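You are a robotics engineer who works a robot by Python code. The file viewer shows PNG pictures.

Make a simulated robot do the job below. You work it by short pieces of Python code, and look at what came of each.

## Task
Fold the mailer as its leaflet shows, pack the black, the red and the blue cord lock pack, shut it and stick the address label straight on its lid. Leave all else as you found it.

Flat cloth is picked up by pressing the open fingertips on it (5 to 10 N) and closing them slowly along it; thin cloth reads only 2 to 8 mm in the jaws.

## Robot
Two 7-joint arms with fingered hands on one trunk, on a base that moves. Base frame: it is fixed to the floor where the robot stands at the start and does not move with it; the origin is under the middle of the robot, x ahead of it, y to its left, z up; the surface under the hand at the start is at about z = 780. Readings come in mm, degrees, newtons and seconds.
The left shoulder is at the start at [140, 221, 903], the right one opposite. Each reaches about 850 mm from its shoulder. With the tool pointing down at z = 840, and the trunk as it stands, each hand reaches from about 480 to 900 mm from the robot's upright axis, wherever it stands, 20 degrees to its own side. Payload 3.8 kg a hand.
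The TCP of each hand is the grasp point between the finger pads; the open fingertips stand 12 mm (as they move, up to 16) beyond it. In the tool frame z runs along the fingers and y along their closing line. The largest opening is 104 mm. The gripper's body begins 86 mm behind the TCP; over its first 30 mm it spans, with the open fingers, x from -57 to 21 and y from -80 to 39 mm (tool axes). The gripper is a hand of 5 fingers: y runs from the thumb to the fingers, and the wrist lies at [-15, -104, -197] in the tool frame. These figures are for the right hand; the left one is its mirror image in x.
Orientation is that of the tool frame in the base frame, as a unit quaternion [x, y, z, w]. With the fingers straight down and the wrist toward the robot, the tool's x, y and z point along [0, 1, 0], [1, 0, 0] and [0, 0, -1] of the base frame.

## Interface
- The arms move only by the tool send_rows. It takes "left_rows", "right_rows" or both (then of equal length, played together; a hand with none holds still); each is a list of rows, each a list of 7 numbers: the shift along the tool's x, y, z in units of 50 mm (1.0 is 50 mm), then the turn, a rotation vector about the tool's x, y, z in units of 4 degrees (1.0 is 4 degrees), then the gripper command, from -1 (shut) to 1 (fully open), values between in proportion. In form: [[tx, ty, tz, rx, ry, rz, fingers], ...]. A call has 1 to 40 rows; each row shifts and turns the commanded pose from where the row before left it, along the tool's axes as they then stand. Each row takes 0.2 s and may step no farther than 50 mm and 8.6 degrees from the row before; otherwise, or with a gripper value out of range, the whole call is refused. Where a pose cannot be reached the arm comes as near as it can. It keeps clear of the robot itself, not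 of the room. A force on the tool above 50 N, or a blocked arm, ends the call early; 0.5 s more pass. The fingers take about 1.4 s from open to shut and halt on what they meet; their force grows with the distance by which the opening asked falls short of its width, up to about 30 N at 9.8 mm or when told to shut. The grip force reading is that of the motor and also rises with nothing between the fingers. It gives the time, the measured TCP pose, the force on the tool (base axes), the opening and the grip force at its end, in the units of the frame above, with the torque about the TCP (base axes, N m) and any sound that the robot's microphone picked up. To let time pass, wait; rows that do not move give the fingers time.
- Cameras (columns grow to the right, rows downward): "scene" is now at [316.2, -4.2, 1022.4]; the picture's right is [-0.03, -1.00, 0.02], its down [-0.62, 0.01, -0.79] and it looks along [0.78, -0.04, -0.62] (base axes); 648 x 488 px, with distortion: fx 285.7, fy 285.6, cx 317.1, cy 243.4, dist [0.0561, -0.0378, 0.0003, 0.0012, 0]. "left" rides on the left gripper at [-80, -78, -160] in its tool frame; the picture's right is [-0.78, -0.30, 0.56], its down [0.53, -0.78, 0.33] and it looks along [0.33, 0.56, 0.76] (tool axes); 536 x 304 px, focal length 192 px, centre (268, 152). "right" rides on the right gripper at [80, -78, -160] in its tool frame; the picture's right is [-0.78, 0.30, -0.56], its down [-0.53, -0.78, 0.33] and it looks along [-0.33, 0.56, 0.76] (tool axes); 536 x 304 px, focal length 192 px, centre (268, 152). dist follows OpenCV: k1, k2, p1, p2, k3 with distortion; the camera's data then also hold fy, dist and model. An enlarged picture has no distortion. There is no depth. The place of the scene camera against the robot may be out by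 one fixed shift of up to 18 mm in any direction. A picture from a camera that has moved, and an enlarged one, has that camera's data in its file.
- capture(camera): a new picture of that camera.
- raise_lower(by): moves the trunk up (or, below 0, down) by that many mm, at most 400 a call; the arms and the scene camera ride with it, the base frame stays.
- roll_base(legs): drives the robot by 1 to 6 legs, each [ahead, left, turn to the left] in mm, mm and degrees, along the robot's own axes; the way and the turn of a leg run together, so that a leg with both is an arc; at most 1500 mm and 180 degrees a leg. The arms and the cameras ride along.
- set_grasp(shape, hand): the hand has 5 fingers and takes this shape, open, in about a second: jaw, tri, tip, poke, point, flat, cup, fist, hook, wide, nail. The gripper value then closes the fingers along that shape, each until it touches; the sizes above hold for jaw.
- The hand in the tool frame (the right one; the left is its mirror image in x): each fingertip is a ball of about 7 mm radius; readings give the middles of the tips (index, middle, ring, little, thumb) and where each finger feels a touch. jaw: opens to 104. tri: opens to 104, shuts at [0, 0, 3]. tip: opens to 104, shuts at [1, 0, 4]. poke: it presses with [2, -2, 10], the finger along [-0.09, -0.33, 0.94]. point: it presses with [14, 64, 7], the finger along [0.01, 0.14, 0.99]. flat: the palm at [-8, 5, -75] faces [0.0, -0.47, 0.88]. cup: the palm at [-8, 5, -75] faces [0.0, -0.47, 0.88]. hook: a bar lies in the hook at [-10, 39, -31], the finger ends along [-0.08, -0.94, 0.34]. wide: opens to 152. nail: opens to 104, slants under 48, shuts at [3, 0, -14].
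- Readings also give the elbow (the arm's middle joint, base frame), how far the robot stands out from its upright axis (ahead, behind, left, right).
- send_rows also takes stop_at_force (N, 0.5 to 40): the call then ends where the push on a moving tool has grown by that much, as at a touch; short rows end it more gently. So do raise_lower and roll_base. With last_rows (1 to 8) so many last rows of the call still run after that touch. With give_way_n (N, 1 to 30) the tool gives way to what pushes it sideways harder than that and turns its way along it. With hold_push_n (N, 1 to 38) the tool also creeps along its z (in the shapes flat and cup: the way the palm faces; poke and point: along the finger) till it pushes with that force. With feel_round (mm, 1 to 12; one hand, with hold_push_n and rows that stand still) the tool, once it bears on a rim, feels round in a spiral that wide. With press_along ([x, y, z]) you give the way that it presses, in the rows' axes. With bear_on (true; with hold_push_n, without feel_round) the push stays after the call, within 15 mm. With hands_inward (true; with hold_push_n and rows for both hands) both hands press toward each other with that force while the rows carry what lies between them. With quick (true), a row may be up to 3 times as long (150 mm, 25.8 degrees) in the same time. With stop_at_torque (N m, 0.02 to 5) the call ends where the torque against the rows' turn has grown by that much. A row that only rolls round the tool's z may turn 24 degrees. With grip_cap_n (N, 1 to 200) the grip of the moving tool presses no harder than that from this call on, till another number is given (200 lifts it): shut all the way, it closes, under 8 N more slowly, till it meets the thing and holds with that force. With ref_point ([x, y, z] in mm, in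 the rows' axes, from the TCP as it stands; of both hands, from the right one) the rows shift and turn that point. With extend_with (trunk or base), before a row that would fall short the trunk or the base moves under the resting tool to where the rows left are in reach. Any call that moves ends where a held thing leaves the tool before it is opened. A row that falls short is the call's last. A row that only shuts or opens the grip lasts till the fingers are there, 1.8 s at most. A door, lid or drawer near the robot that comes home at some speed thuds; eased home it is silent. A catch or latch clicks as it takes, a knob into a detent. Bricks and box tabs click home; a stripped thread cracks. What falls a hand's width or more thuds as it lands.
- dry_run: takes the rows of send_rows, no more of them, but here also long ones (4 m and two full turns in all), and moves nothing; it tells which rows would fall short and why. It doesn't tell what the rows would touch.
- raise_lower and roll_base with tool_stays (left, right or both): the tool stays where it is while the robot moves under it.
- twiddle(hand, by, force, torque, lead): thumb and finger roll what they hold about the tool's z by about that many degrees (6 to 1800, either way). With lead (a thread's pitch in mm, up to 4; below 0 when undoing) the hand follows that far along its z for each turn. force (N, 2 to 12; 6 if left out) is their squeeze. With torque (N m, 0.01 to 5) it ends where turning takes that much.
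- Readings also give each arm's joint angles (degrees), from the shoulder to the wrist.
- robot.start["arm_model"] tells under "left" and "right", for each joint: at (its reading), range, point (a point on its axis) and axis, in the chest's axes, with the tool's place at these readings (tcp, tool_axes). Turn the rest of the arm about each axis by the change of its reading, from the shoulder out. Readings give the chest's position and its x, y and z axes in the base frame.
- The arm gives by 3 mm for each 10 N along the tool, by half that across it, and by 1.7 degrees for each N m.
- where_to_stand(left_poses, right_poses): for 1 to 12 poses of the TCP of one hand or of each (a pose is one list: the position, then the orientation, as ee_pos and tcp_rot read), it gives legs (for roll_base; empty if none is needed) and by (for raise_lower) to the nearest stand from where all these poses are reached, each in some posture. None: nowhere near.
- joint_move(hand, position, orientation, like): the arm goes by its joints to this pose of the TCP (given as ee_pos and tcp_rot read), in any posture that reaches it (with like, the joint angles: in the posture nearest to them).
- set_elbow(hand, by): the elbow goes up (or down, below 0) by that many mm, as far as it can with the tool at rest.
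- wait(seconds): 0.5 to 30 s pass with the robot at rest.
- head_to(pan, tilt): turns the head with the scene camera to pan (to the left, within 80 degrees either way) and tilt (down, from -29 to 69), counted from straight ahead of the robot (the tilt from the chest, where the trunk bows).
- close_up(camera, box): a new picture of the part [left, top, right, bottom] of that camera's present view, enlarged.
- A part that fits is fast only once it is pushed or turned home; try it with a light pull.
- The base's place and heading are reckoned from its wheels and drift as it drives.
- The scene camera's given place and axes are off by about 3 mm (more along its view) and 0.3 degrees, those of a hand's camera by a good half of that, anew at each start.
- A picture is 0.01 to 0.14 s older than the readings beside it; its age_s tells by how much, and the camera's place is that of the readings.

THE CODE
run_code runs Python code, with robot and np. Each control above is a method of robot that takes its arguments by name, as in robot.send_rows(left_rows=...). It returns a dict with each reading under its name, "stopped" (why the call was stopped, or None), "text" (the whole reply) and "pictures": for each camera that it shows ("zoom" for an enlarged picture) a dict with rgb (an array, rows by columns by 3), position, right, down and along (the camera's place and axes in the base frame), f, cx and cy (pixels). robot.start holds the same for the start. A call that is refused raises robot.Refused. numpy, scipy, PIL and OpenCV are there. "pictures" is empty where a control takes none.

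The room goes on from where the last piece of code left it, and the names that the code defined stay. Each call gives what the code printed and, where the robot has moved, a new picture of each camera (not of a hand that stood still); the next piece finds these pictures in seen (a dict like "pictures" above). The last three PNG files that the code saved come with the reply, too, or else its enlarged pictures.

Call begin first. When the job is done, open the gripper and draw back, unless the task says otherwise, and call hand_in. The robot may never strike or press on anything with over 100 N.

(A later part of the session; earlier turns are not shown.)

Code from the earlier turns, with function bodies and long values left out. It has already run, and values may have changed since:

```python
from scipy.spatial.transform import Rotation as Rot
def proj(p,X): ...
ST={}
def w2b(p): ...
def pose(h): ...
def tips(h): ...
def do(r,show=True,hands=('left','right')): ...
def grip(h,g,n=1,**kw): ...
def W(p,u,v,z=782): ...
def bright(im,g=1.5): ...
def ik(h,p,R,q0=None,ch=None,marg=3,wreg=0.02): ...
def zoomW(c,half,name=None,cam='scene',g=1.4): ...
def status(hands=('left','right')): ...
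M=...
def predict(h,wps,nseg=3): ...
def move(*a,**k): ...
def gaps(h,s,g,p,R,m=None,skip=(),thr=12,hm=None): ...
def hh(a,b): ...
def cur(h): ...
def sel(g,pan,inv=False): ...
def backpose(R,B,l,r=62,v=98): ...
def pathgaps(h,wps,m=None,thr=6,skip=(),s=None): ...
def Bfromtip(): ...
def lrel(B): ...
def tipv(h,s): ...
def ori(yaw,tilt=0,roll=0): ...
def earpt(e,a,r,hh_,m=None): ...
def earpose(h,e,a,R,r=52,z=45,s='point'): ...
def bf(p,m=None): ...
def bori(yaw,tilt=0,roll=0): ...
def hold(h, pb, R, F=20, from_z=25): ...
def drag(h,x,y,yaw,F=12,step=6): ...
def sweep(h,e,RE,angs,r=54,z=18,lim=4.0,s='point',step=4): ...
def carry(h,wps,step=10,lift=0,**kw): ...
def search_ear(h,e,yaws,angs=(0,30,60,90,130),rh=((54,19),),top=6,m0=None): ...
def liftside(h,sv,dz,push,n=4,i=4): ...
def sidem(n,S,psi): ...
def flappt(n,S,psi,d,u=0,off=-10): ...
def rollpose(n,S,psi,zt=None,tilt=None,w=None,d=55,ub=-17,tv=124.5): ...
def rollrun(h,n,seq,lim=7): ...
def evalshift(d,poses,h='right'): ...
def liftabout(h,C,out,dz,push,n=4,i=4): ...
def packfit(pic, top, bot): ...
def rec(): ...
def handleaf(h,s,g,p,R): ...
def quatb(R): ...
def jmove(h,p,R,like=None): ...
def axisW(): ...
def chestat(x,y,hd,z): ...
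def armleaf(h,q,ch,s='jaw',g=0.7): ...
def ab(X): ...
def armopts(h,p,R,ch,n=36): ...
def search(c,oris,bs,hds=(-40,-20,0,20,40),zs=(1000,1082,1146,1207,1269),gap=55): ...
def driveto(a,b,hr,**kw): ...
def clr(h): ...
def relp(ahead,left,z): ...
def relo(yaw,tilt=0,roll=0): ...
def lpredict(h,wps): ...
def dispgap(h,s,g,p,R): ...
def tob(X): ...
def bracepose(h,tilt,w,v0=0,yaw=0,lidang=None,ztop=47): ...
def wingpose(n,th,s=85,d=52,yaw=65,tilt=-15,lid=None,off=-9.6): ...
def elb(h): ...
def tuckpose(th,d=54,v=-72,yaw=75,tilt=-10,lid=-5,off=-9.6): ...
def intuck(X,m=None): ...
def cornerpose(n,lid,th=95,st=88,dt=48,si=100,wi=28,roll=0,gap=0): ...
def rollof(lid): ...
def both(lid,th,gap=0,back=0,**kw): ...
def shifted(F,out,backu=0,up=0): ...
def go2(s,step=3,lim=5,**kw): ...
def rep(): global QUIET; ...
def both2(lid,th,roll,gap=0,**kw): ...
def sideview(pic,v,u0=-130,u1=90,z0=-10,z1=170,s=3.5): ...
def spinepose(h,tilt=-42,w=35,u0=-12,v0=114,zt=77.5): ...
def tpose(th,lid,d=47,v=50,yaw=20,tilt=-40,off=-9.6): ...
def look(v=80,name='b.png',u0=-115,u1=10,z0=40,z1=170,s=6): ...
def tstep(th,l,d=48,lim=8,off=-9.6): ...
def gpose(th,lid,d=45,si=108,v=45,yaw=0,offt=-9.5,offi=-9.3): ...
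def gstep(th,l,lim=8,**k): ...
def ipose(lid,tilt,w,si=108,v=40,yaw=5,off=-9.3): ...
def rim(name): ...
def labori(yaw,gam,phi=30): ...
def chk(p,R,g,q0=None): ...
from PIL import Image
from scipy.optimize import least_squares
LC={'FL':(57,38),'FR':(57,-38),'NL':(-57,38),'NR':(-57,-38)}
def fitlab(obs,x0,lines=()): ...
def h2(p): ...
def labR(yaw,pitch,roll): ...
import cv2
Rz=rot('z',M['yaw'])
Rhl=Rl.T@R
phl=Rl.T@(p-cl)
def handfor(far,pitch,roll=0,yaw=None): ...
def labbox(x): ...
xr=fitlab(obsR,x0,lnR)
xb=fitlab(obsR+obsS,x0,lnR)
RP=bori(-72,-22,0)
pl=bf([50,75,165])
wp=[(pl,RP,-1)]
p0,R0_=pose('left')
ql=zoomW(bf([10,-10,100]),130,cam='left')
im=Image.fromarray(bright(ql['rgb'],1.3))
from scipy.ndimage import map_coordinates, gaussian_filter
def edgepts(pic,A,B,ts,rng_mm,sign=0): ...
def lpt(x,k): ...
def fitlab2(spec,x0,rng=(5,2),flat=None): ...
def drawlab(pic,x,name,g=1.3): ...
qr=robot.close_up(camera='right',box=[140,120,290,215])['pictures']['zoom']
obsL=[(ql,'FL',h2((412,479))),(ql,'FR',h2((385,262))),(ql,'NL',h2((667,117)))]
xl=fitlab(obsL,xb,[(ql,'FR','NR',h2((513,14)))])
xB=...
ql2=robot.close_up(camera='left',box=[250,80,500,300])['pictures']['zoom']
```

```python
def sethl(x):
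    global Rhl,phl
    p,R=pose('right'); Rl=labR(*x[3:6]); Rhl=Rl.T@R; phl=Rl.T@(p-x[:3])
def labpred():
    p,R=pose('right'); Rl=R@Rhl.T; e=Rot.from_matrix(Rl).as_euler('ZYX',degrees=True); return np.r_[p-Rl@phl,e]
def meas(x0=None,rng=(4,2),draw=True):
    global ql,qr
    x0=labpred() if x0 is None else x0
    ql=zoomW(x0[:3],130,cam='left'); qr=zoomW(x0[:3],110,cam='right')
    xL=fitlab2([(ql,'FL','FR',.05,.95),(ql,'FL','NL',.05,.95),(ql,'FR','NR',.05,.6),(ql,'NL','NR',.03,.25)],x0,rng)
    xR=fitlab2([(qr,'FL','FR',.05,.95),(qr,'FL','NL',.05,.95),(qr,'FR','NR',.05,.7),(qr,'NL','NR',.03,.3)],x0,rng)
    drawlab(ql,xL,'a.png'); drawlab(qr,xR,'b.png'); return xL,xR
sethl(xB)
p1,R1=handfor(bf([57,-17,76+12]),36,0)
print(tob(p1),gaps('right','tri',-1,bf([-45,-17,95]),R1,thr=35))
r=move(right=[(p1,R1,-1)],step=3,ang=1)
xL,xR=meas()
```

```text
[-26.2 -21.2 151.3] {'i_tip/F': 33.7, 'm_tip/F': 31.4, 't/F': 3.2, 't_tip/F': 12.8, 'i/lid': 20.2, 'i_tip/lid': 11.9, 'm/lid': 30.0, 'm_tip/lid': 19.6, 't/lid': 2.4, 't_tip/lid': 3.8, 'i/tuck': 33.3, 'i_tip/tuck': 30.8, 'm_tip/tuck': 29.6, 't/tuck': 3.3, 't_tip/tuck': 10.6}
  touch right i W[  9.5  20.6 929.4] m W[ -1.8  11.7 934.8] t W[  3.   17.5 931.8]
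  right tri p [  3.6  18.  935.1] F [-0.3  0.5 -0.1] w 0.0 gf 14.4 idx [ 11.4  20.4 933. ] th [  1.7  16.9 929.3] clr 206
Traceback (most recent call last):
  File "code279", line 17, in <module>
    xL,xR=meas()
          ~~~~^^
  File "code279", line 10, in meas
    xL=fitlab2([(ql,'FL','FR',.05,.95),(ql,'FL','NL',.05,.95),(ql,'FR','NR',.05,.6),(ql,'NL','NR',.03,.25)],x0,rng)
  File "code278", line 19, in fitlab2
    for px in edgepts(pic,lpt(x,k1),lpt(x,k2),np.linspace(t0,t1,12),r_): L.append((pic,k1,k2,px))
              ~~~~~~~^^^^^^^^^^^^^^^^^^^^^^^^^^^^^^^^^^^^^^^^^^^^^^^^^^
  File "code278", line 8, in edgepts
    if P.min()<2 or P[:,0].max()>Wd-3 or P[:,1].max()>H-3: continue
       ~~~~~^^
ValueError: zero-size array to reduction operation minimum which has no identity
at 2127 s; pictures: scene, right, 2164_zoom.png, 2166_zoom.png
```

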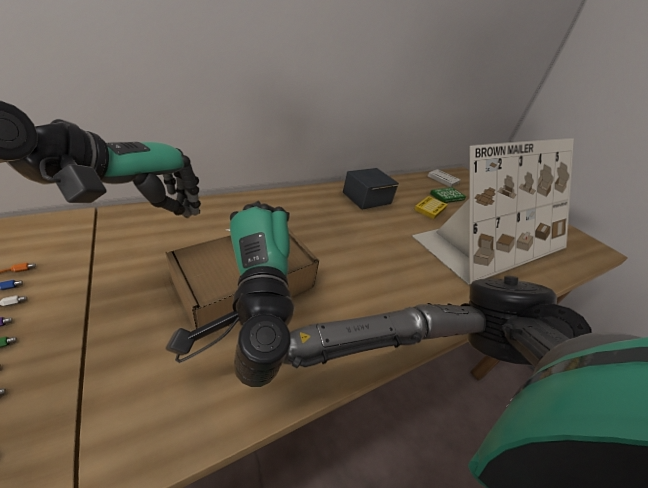

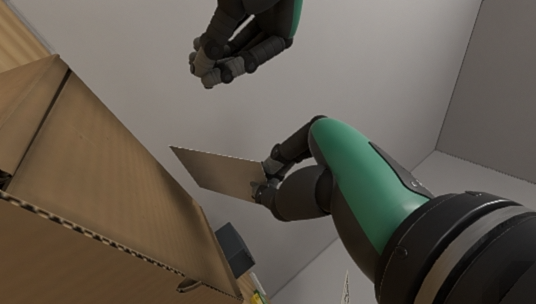

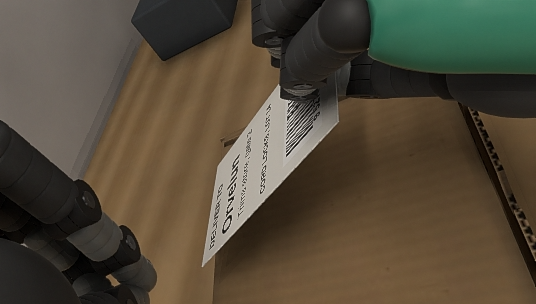

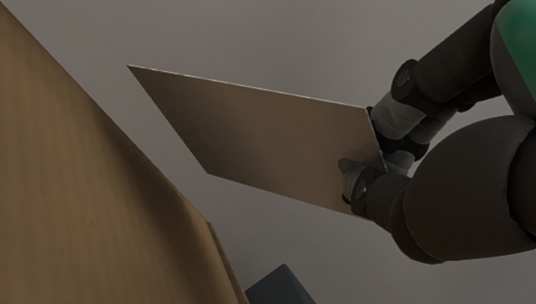

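```python
x1=fitlab([(ql,'FL',(201.5,267)),(ql,'FR',(218.5,162)),(ql,'NL',(338,121)),(qr,'FL',(127,66)),(qr,'FR',(208,174)),(qr,'NL',(367,108))],labpred()); labbox(x1)
xL,xR=meas(x1,(2.5,1.5))
```

```text
lab [ 43.   12.7 906.4 -12.9  32.4   1.4] res [ 0.4 -0.7 -0.3  1.5  0.   0.2  0.2  0.1  0.8  0.3 -0.1 -0.2]
FL [ 98.9  38.8 876.7]
FR [ 80.9 -35.  875.1]
NL [  5.1  60.4 937.7]
NR [-12.9 -13.4 936.2]
 box FL [62.7 16.3 94.7]
 box FR [ 58.  -59.6  93.1]
 box NL [-33.4  21.  155.7]
 box NR [-38.2 -54.8 154.2]
 yaw rel -2.8
lab [ 42.6  16.3 909.  -12.9  32.5   1.6] n 48 med res 0.04 max 0.7
 box FL [61.7 19.8 97.3]
 box FR [ 56.9 -56.   95.5]
 box NL [-34.4  24.5 158.5]
 box NR [-39.2 -51.4 156.7]
 yaw rel -2.8
lab [ 43.5  12.9 905.9 -12.2  32.3   1.8] n 48 med res 0.03 max 0.1
 box FL [62.8 17.2 94.5]
 box FR [ 58.8 -58.6  92.4]
 box NL [-33.5  20.7 155.4]
 box NR [-37.5 -55.2 153.3]
 yaw rel -2.1
at 2127 s; pictures: a.png, b.png
```

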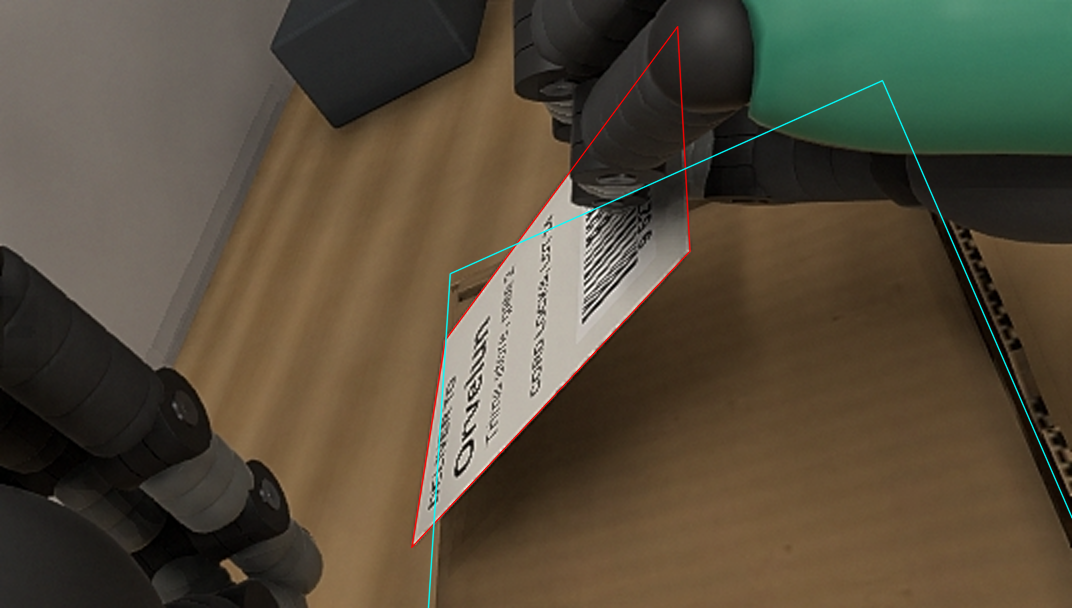

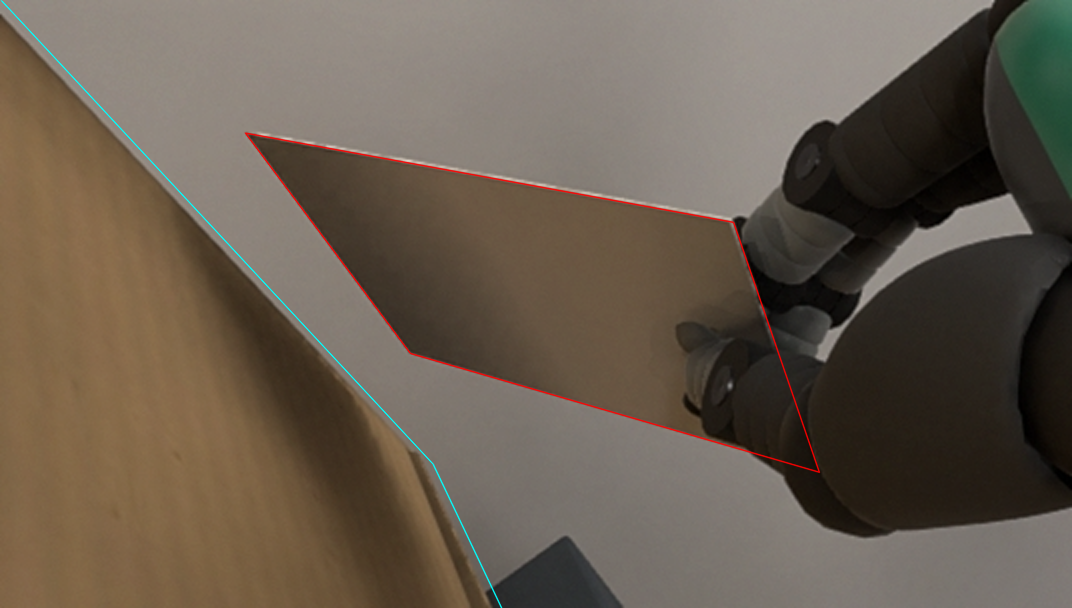

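```python
for i in range(5):
    do(robot.wait(seconds=0.7),False)
    T=tips('right'); p,R=pose('right')
    print(((T[[0,1,4]]-p)@R).round(1).tolist(),ST['right_gripper_force'],ST['right_grip_width'])
    qr=zoomW(x1[:3],110,cam='right')
    import io,contextlib
    with contextlib.redirect_stdout(io.StringIO()):
        x=fitlab2([(qr,'FL','FR',.05,.95),(qr,'FL','NL',.05,.95),(qr,'FR','NR',.05,.7),(qr,'NL','NR',.03,.3)],xR,(6,3,1.5))
    print('   ',x.round(1))
drawlab(qr,x,'b.png')
```

```text
touch right i W[  9.3  21.  929.4] m W[ -2.6  11.5 935.6] t W[  4.1  17.1 932.5]
[[7.3, 2.9, 3.0], [-9.0, 1.2, 2.4], [1.8, -5.5, 1.5]] 14.9 0.0
    [ 42.5  13.  905.4 -11.8  33.7   0.9]
  touch right i W[  9.7  20.4 929.8] m W[ -2.1  11.8 935.1] t W[  3.5  16.6 932.5]
[[7.3, 2.9, 3.0], [-9.0, 1.2, 2.4], [1.8, -5.5, 1.5]] 15.1 0.0
    [ 42.6  13.  905.4 -11.7  33.7   0.9]
  touch right i W[  9.5  21.1 930.2] m W[ -2.6  11.3 935. ] t W[  3.2  16.1 932.9]
[[7.3, 2.9, 3.0], [-9.0, 1.2, 2.4], [1.8, -5.5, 1.5]] 15.0 0.0
    [ 42.6  12.9 905.4 -11.7  33.7   0.9]
  touch right i W[ 10.5  21.2 929.2] m W[ -1.9  11.8 935.5] t W[  2.2  15.9 932.7]
[[7.8, 2.0, 3.4], [-8.4, 1.8, 1.3], [1.8, -5.5, 1.5]] 15.2 0.0
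    [ 42.7  14.  905.  -10.8  34.1   0.8]
  touch right i W[  9.8  21.8 929.9] m W[ -1.7  11.7 935.8] t W[  2.5  16.8 931.8]
[[7.8, 2.0, 3.4], [-8.4, 1.8, 1.3], [1.8, -5.5, 1.5]] 15.1 0.0
    [ 42.7  14.  905.  -10.7  34.1   0.8]
at 2130 s; pictures: scene, b.png
```

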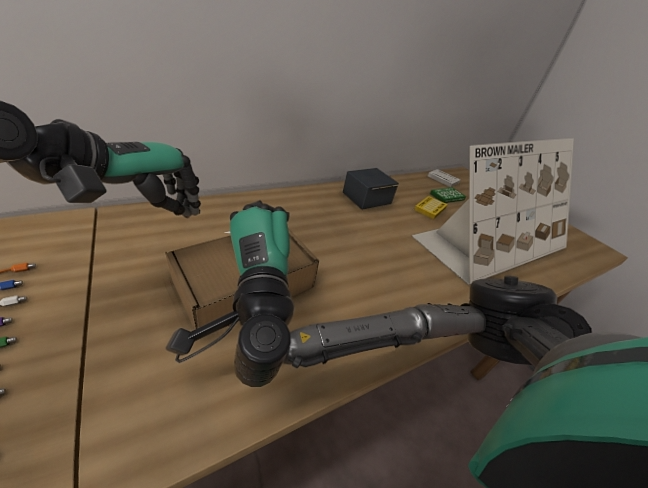

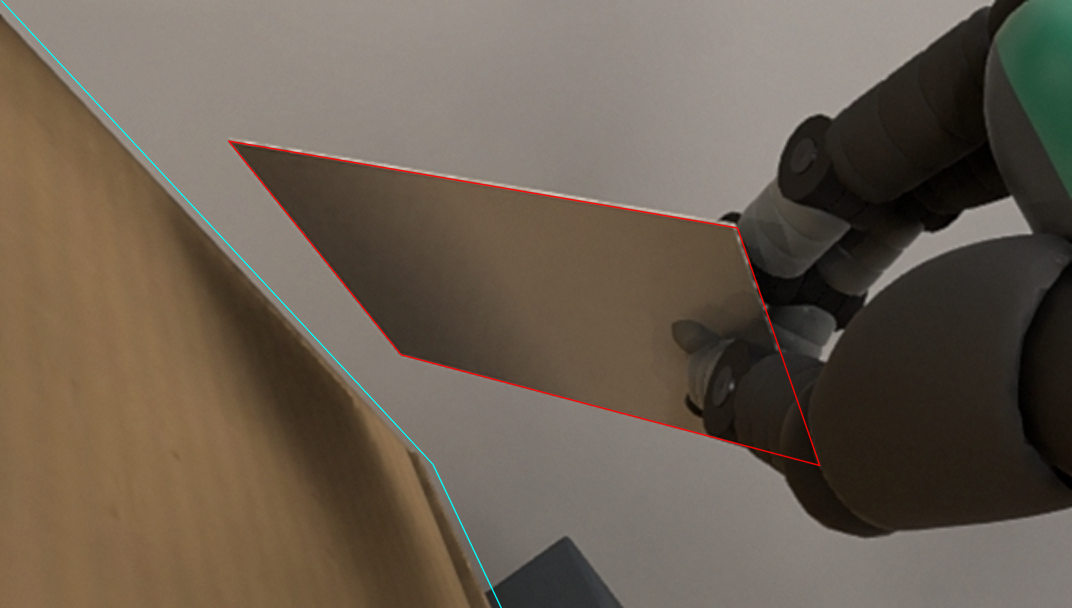

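```python
sethl(x); labbox(x)
def meas2(x0=None,rng=(6,3,1.5)):
    global ql,qr
    x0=labpred() if x0 is None else x0
    qr=zoomW(x0[:3],110,cam='right'); ql=zoomW(x0[:3],130,cam='left')
    xR=fitlab2([(qr,'FL','FR',.05,.95),(qr,'FL','NL',.05,.95),(qr,'FR','NR',.05,.7),(qr,'NL','NR',.03,.3)],x0,rng)
    xL=fitlab2([(ql,'FL','FR',.05,.95),(ql,'FL','NL',.05,.95),(ql,'FR','NR',.05,.5),(ql,'NL','NR',.03,.2)],xR+[-0.6,3,2.5,-.5,0,0],(2,1.2))
    drawlab(ql,xL,'a.png'); drawlab(qr,xR,'b.png'); return xL,xR
p1,R1=handfor(bf([56.5,-18,76+3]),34,0)
r=move(right=[(p1,R1,-1)],step=3,ang=1)
xL,xR=meas2()
```

```text
box FL [59.7 19.4 91.5]
 box FR [ 58.3 -56.6  90.6]
 box NL [-34.7  20.5 155.4]
 box NR [-36.2 -55.5 154.5]
 yaw rel -0.6
  touch right i W[  8.5  22.3 917. ] m W[ -3.   11.1 923.7] t W[  1.9  16.7 919.5]
  right tri p [  2.5  18.  923.4] F [0.1 0.  0.2] w 0.0 gf 15.0 idx [ 10.4  22.  920.2] th [  1.2  17.2 916.8] clr 206
lab [ 41.1  15.2 894.3 -10.9  34.4  -0.4] n 48 med res 0.04 max 0.4
 box FL [57.4 20.3 79.9]
 box FR [ 56.7 -55.7  80.4]
 box NL [-36.7  21.5 144.3]
 box NR [-37.5 -54.5 144.7]
 yaw rel -0.8
lab [ 41.   16.1 894.8 -11.2  34.5  -0.5] n 48 med res 0.05 max 0.5
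 box FL [57.2 20.8 80.2]
 box FR [ 56.1 -55.2  80.8]
 box NL [-36.7  22.7 144.8]
 box NR [-37.8 -53.3 145.4]
 yaw rel -1.1
at 2132 s; pictures: scene, right, a.png, b.png
```

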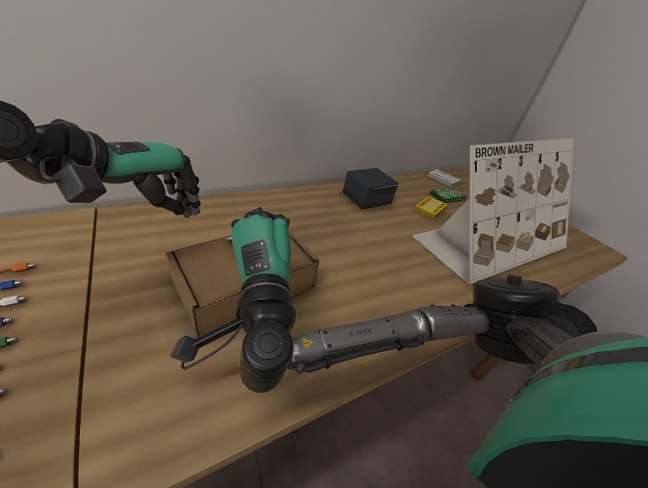

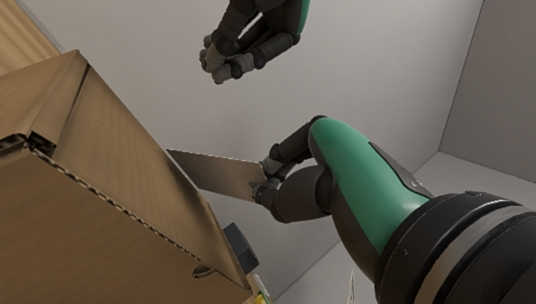

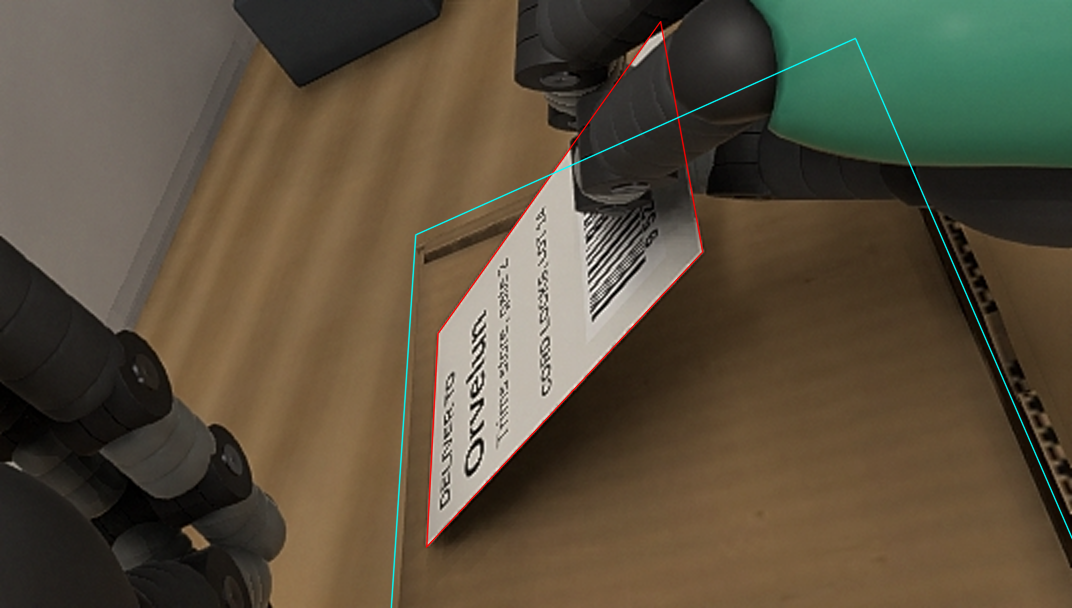

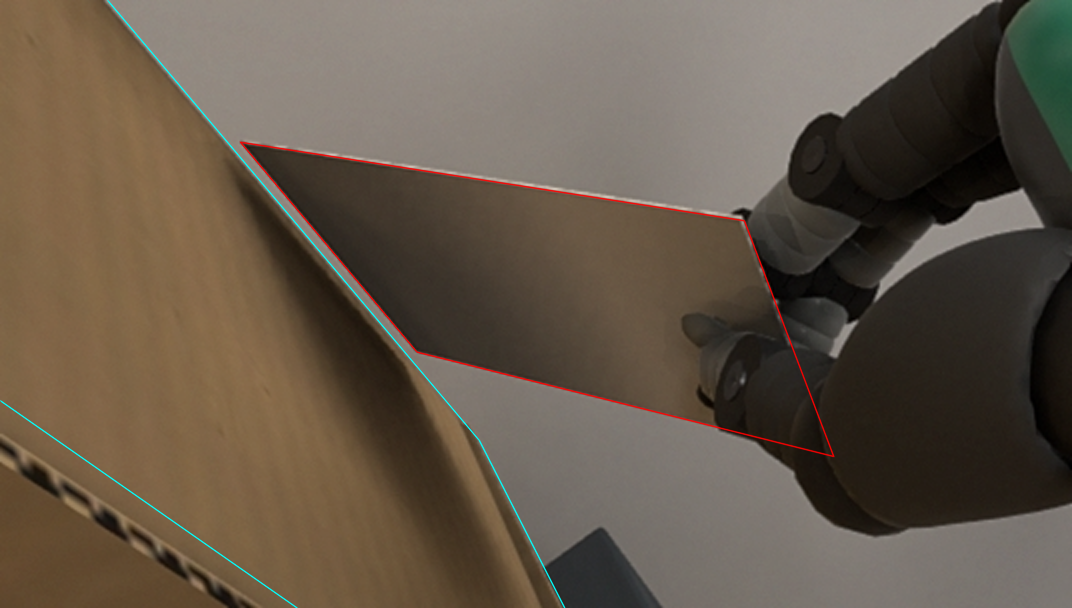

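```python
sethl(xR)
FAR=bf([57,-17.5,75]); YW=M['yaw']+0.2
p1,R1=handfor(FAR,34.4,0,YW)
def arcp(pit): return FAR+labR(YW,pit,0)@(phl-[57,0,0])
print(tob(p1),tob(arcp(34.4)),tob(arcp(26)))
r=move(right=[(p1,R1,-1),(arcp(30),R1,-1),(arcp(26),R1,-1)],step=2,ang=1,stop_at_force=4)
def labarc():
    p=pose('right')[0]; pit=np.degrees(np.arcsin((p[2]-FAR[2])/106)); Rl=labR(YW,pit,0); return np.r_[p-Rl@phl,YW,pit,0]
print(r['stopped'])
xL,xR=meas2(labarc(),(4,2,1.5))
```

```text
[-28.5 -22.3 136.3] [-28.5 -22.3 136.3] [-36.5 -22.4 123.1]
  touch right i W[  2.6  21.5 899.3] m W[ -9.9  11.  904.3] t W[ -5.5  17.6 901.4]
  right tri p [ -5.3  18.2 904.9] F [ 0.6 -0.1  0.9] w 0.0 gf 15.2 idx [  4.4  21.1 901.1] th [ -7.6  18.1 898.2] clr 207
None
lab [ 35.7  18.4 880.8  -9.   25.1  -1. ] n 44 med res 0.07 max 2.1
 box FL [54.6 24.1 74. ]
 box FR [ 56.7 -51.9  75.2]
 box NL [-48.5  22.  122.4]
 box NR [-46.5 -53.9 123.6]
 yaw rel 1.1
lab [ -37.   179.7 1018.6   25.5  -14.6   58. ] n 1 med res 0.0 max 0.0
 box FL [-69.2 174.9 282.1]
 box FR [-32.6 151.6 219.7]
 box NL [-158.9  110.8  253.4]
 box NR [-122.3   87.4  191.1]
 yaw rel 35.6
at 2135 s; pictures: scene, right, a.png, b.png
```

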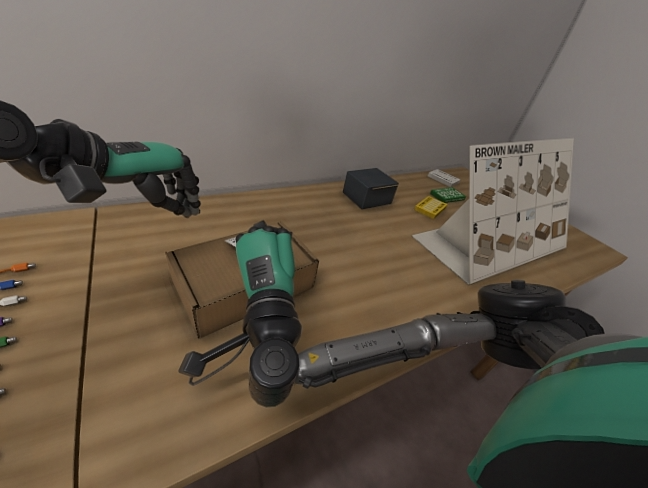

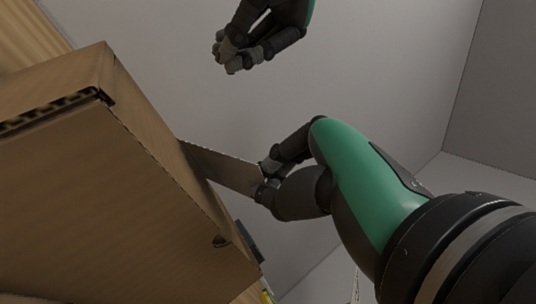

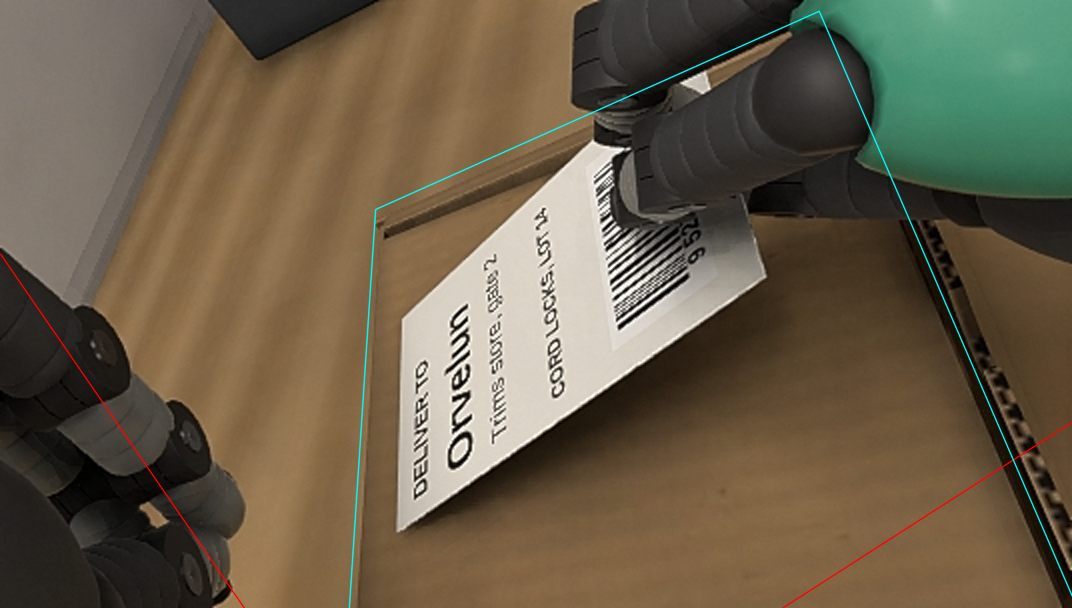

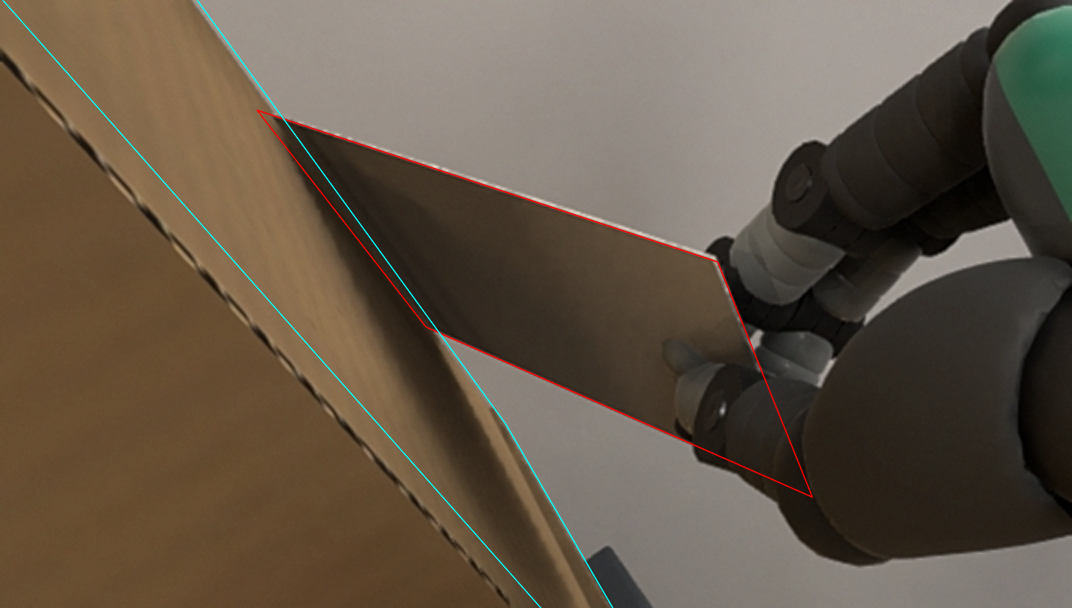

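```python
def measL(x0,corn=None):
    global ql
    ql=zoomW(bf([0,-15,85]),150,cam='left')
    a=ql['rgb'].astype(float); mx=a.max(2); mn=a.min(2)
    m=((mn>0.8*mx)&(mx>150)).astype(np.uint8); m=cv2.morphologyEx(m,cv2.MORPH_CLOSE,np.ones((5,5),np.uint8))
    n,lb,st,ce=cv2.connectedComponentsWithStats(m); P={k:proj(ql,w2b(lpt(x0,k))) for k in LC}; c=np.mean(list(P.values()),0)
    i=max(range(1,n),key=lambda i:st[i,4]*(np.linalg.norm(ce[i]-c)<80)); pts=np.argwhere(lb==i)[:,::-1].astype(float)
    nb={'FL':('FR','NL'),'FR':('FL','NR'),'NL':('FL','NR')}; obs=[]
    for k,(k1,k2) in nb.items():
        d=sum((P[k]-P[j])/np.linalg.norm(P[k]-P[j]) for j in(k1,k2)); obs.append((ql,k,pts[(pts@d).argmax()]))
    with contextlib.redirect_stdout(io.StringIO()):
        x=fitlab(obs[:2],x0,[(ql,'FL','NL',obs[2][2])]) if False else x0
    def res(y):
        o=[]
        for pic,k,px in obs[:2]: o+=list((proj(pic,w2b(lpt(y,k)))-px)*0.5)
        o+=list((proj(ql,w2b(lpt(y,'NL')))-obs[2][2])*0.05)
        return np.r_[o,(y-x0)*0.1]
    x=least_squares(res,x0).x
    x=fitlab2([(ql,'FL','FR',.05,.95),(ql,'FL','NL',.05,.95),(ql,'FR','NR',.05,.5),(ql,'NL','NR',.03,.25)],x,(2.5,1.5))
    drawlab(ql,x,'a.png'); return x
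xL=measL(xR)
def boxedges(pic,z=75):
    for nm,A,B,r_ in [('rear',[68,90,z],[68,-95,z],3.5),('lidL',[55,104,z],[-55,104,z],3)]:
        P=edgepts(pic,bf(A),bf(B),np.linspace(0,1,10),r_); print(nm,np.array([tob(W(pic,*px,782+z))[:2] for px in P]).round(1).tolist())
ql2=robot.close_up(camera='left',box=[270,110,480,290])['pictures']['zoom']; boxedges(ql2); drawlab(ql2,xL,'b.png')
```

```text
lab [ 39.   -2.4 868.5  -3.3  24.6   0.1] n 27 med res 0.44 max 1.1
 box FL [58.   9.  62.9]
 box FR [ 66.9 -66.4  62.7]
 box NL [-44.9  -3.2 110.4]
 box NR [-36.  -78.7 110.2]
 yaw rel 6.8
rear [[68.7, 89.9], [68.5, 69.3], [68.1, 48.9], [68.4, 28.2], [68.4, 7.6], [68.5, -13.0], [68.7, -33.6], [68.8, -54.3], [65.9, -73.3]]
lidL [[-5.9, 105.8], [-18.0, 106.3], [-30.2, 105.7], [-42.3, 106.3]]
at 2135 s; pictures: a.png, b.png
```

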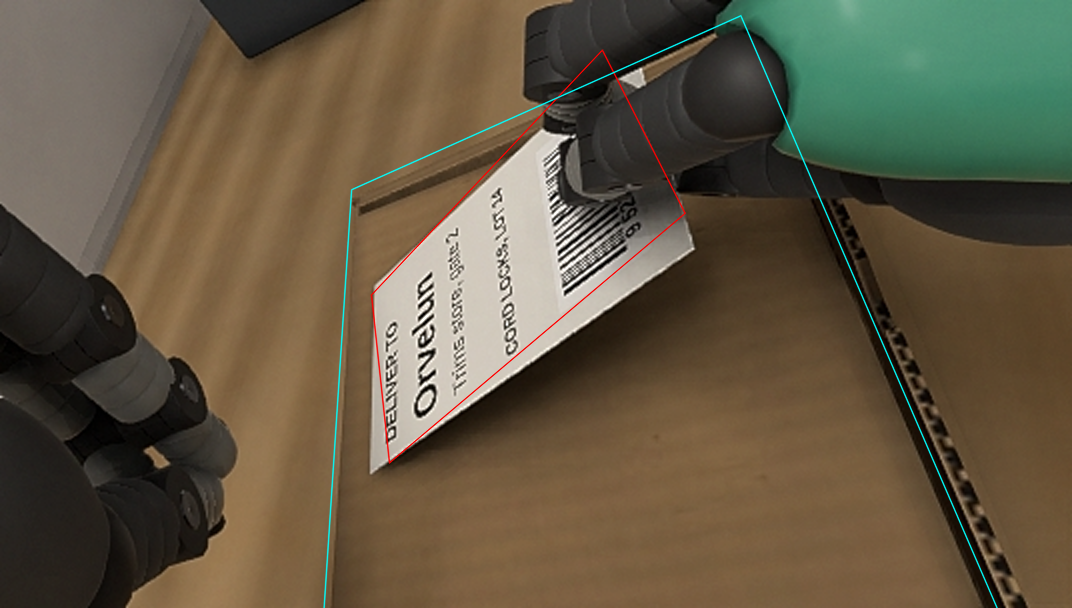

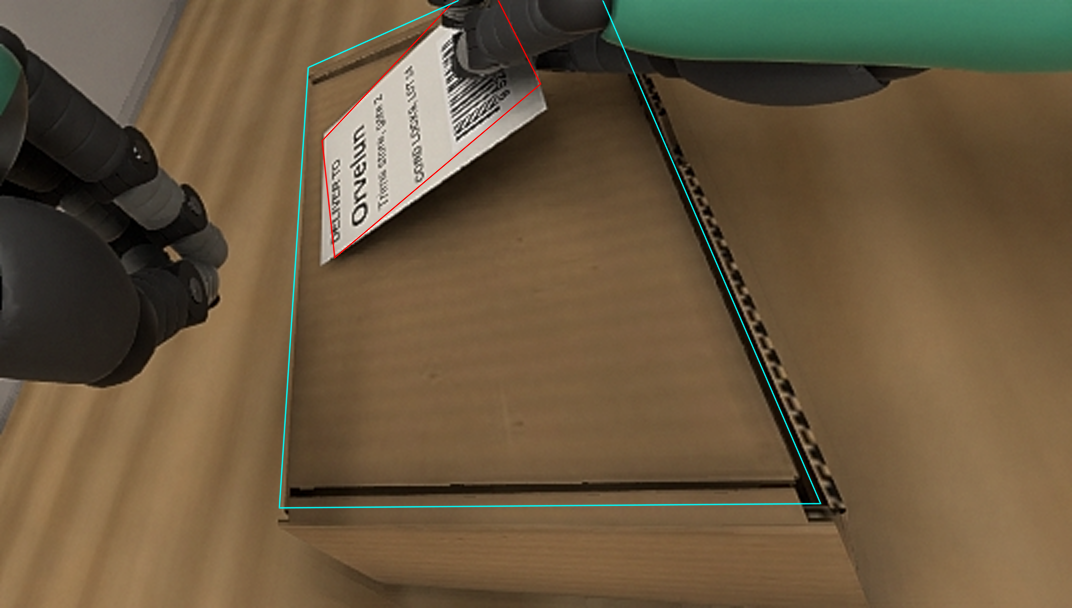

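```python
def manL(FL,FR,NL,x0):
    with contextlib.redirect_stdout(io.StringIO()):
        x=fitlab([(ql,'FL',h2(FL)),(ql,'FR',h2(FR)),(ql,'NL',h2(NL))],x0)
    x=fitlab2([(ql,'FL','FR',.05,.95),(ql,'FL','NL',.05,.95),(ql,'FR','NR',.05,.5),(ql,'NL','NR',.03,.25)],x,(1.5,1))
    for k,px in(('FL',FL),('FR',FR)): print(' on lid',k,tob(W(ql,*h2(px),782+75.5)).round(1))
    return x
xL=manL((370,475),(375,286),(694,248),xR); drawlab(ql,xL,'a.png')
```

```text
lab [ 36.3  17.1 883.  -10.3  24.9  -0.8] n 48 med res 0.05 max 0.7
 box FL [56.6 21.7 76.5]
 box FR [ 56.7 -54.3  77.5]
 box NL [-46.8  22.2 124.5]
 box NR [-46.7 -53.8 125.5]
 yaw rel -0.2
 on lid FL [57.  21.3 75.5]
 on lid FR [ 57.6 -55.9  75.5]
at 2135 s; pictures: a.png
```

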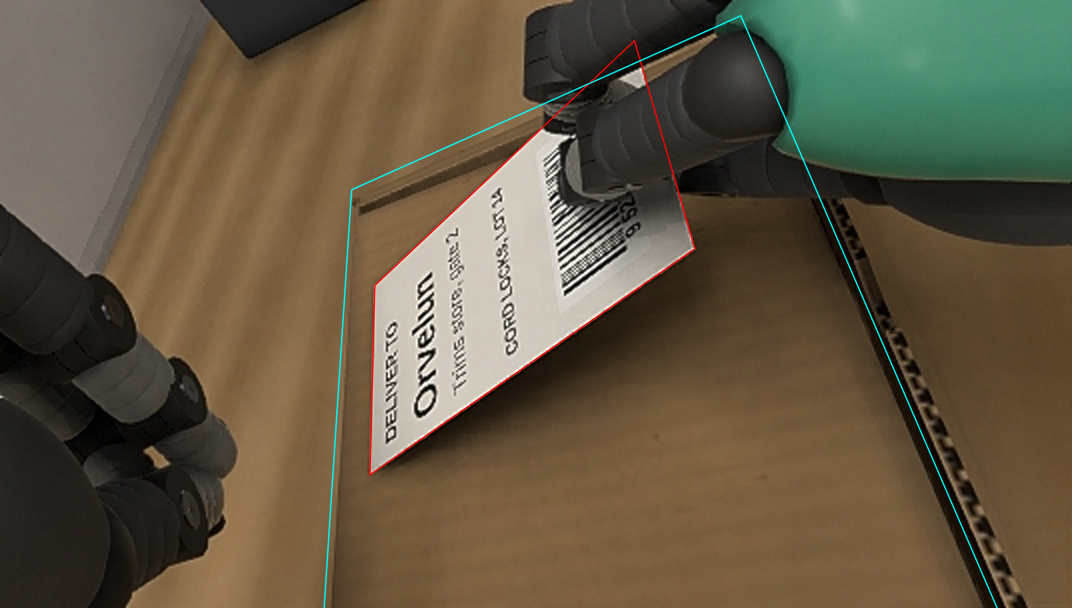

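```python
for pit in(20,14,12): print(pit,tob(arcp(pit)),gaps('right','tri',-1,arcp(pit),R1,thr=12))
print(gaps('right','tri',-0.8,arcp(13),R1,thr=35))
r=move(right=[(arcp(22),R1,-1),(arcp(18),R1,-1),(arcp(14),R1,-1)],step=2,ang=1,stop_at_force=4)
print(r['stopped'])
def measA(x0,rng=(4,2,1.2)):
    global ql,qr
    ql=zoomW(bf([0,-15,85]),150,cam='left')
    x=fitlab2([(ql,'FL','FR',.05,.95),(ql,'FL','NL',.05,.95),(ql,'FR','NR',.05,.5),(ql,'NL','NR',.03,.25)],x0,rng); drawlab(ql,x,'a.png')
    qr=zoomW(bf([-30,-15,85]),90,cam='right'); Image.fromarray(cv2.resize(bright(qr['rgb'],1.5),None,fx=2,fy=2,interpolation=cv2.INTER_CUBIC)).save('b.png'); return x
def labat(pit): Rl=labR(M['yaw'],pit,0); return np.r_[bf([56.7,-16.3,77])-Rl@[57,0,0],M['yaw'],pit,0]
xL=measA(labat(12.8))
```

```text
20 [-41.  -22.4 113.1] {}
14 [-44.5 -22.4 102.6] {'t/F': 9.5, 't/lid': 9.9, 't_tip/lid': 11.5, 't/tuck': 10.9}
12 [-45.4 -22.4  99.1] {'t/F': 5.9, 't/lid': 6.6, 't_tip/lid': 7.9, 't/tuck': 7.6}
{'t/F': 4.8, 't_tip/F': 12.0, 'i/lid': 27.6, 'i_tip/lid': 21.9, 'm_tip/lid': 29.6, 't/lid': 5.2, 't_tip/lid': 5.9, 't/tuck': 6.4, 't_tip/tuck': 10.4}
  touch right i W[ -4.1  22.7 878.3] m W[-15.2  11.7 880.7] t W[-14.1  20.6 879.9]
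  right tri p [-14.6  20.9 884.4] F [-0.8 -0.4  0.7] w 0.0 gf 15.7 idx [ -5.7  22.8 881. ] th [-16.   20.3 877.4] clr 210
None
lab [ 31.   16.5 870.5 -10.6  12.6  -0.2] n 48 med res 0.03 max 0.2
 box FL [55.7 19.9 75.9]
 box FR [ 55.2 -56.   76.2]
 box NL [-55.5  20.9 100.8]
 box NR [-56.1 -55.1 101.1]
 yaw rel -0.5
at 2137 s; pictures: scene, right, a.png, b.png
```

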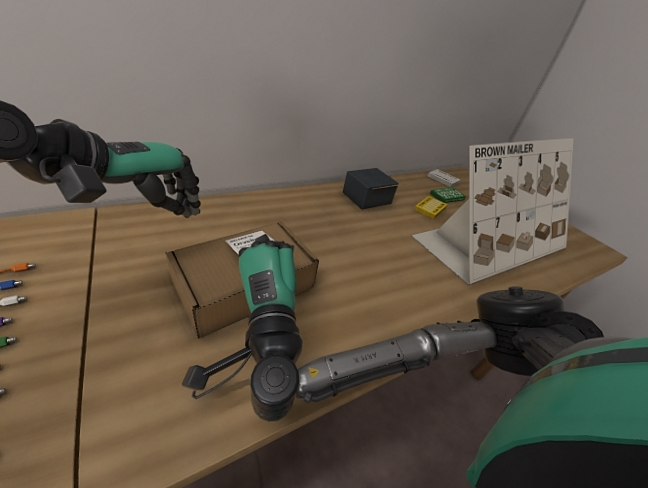

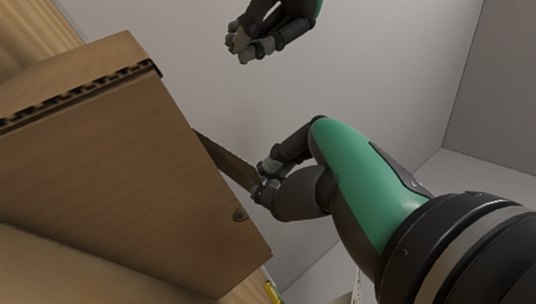

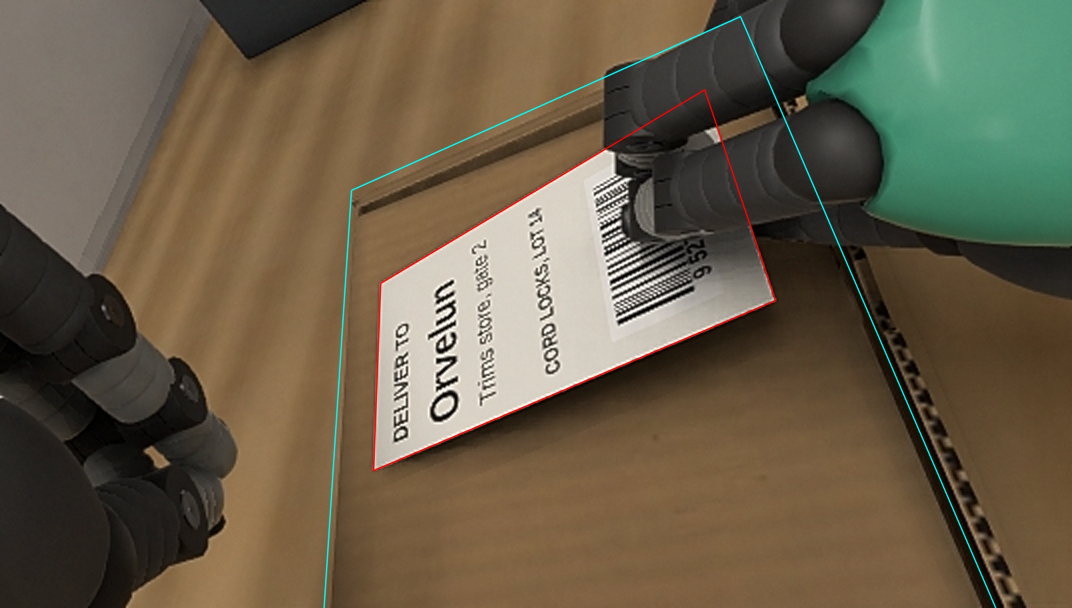

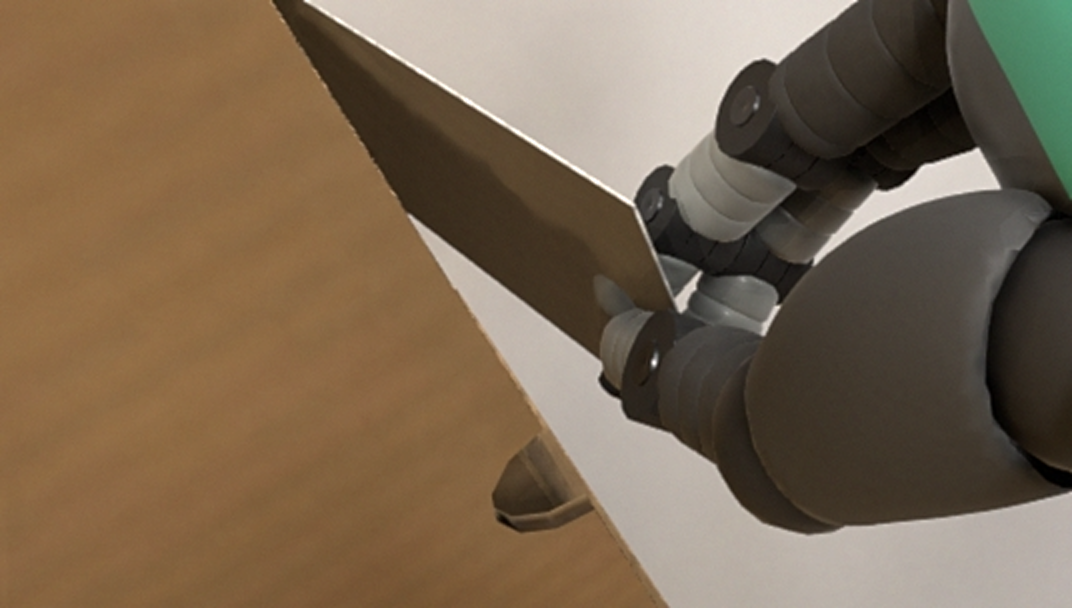

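```python
p,R=pose('right')
r=move(right=[(p+Rz@[2,-0.5,-2],R1,-1)],step=1,ang=1,stop_at_force=4,show=False)
xL=measA(xL+np.r_[Rz@[2,0,-1],0,-1,0],(2.5,1.2))
pL,RLh=pose('left'); TL=(tips('left')-pL)@RLh; print(TL.round(1))
Rl=labR(*xL[3:6]); nrm=Rl[:,2]
for yw,tl,rl in [(-72,-22,0),(-72,-15,0),(-72,-10,0),(-72,-15,8),(-72,-15,-8),(-80,-15,0)]:
    Rr=bori(yw,tl,rl); D=TL@Rr.T; pl=bf([44,-19,91]); q,e1,e2=ik('left',pl,Rr)
    print(yw,tl,rl,'heights over label',(D@nrm).round(1),'uv',(D@Rz)[:,:2].round().tolist(),e1,np.round(q).astype(int),hh(('left','jaw',-1,pl,Rr),cur('right')))
```

```text
touch right i W[ -0.1  22.5 876.5] m W[-12.6  10.3 879.6] t W[-12.4  19.1 878.5]
lab [ 34.4  15.9 869.7 -10.3  11.6  -0.2] n 48 med res 0.04 max 0.3
 box FL [59.1 20.3 76.2]
 box FR [ 58.9 -55.7  76.4]
 box NL [-52.6  20.6  99. ]
 box NR [-52.7 -55.4  99.2]
 yaw rel -0.2
[[ -5.4   3.    4.1]
 [ 11.1   2.    2.9]
 [ 26.9   4.5   1.6]
 [ 41.7   6.9 -12.3]
 [ -0.   -4.7   2.2]]
-72 -22 0 heights over label [-3.4  0.4  5.6 21.8 -3.9] uv [[-4.0, -6.0], [11.0, 1.0], [27.0, 4.0], [40.0, 11.0], [-1.0, 3.0]] 0.0 [ 83  -6 -64  55  81 -44 -28] (39, 'cam_tip', 'palm')
-72 -15 0 heights over label [-3.9  0.   5.1 21.6 -3.5] uv [[-4.0, -5.0], [11.0, 1.0], [27.0, 4.0], [41.0, 10.0], [-1.0, 4.0]] 0.0 [ 87 -10 -66  48  81 -50 -27] (46, 'cam_tip', 'palm')
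-72 -10 0 heights over label [-4.3 -0.2  4.7 21.3 -3.2] uv [[-4.0, -5.0], [11.0, 1.0], [27.0, 4.0], [41.0, 8.0], [-1.0, 4.0]] 0.0 [ 90 -15 -66  41  81 -54 -27] (50, 'cam_tip', 'm')
-72 -15 8 heights over label [-4.5  1.6  8.6 26.5 -3.4] uv [[-3.0, -5.0], [12.0, 1.0], [27.0, 5.0], [38.0, 10.0], [-1.0, 4.0]] 0.0 [ 87  -7 -70  57  71 -46 -18] (28, 'cam_tip', 'palm')
-72 -15 -8 heights over label [-3.3 -1.5  1.5 16.3 -3.5] uv [[-4.0, -5.0], [11.0, 0.0], [27.0, 3.0], [42.0, 9.0], [-2.0, 4.0]] 0.0 [ 88 -16 -60  35  89 -56 -36] (57, 't', 'i')
-80 -15 0 heights over label [-4.1  0.   5.1 21.8 -3.4] uv [[-5.0, -5.0], [11.0, -1.0], [27.0, -0.0], [42.0, 4.0], [-1.0, 4.0]] 0.0 [ 88 -15 -61  37  88 -56 -44] (56, 'cam_tip', 'palm')
at 2138 s; pictures: scene, right, a.png, b.png
```

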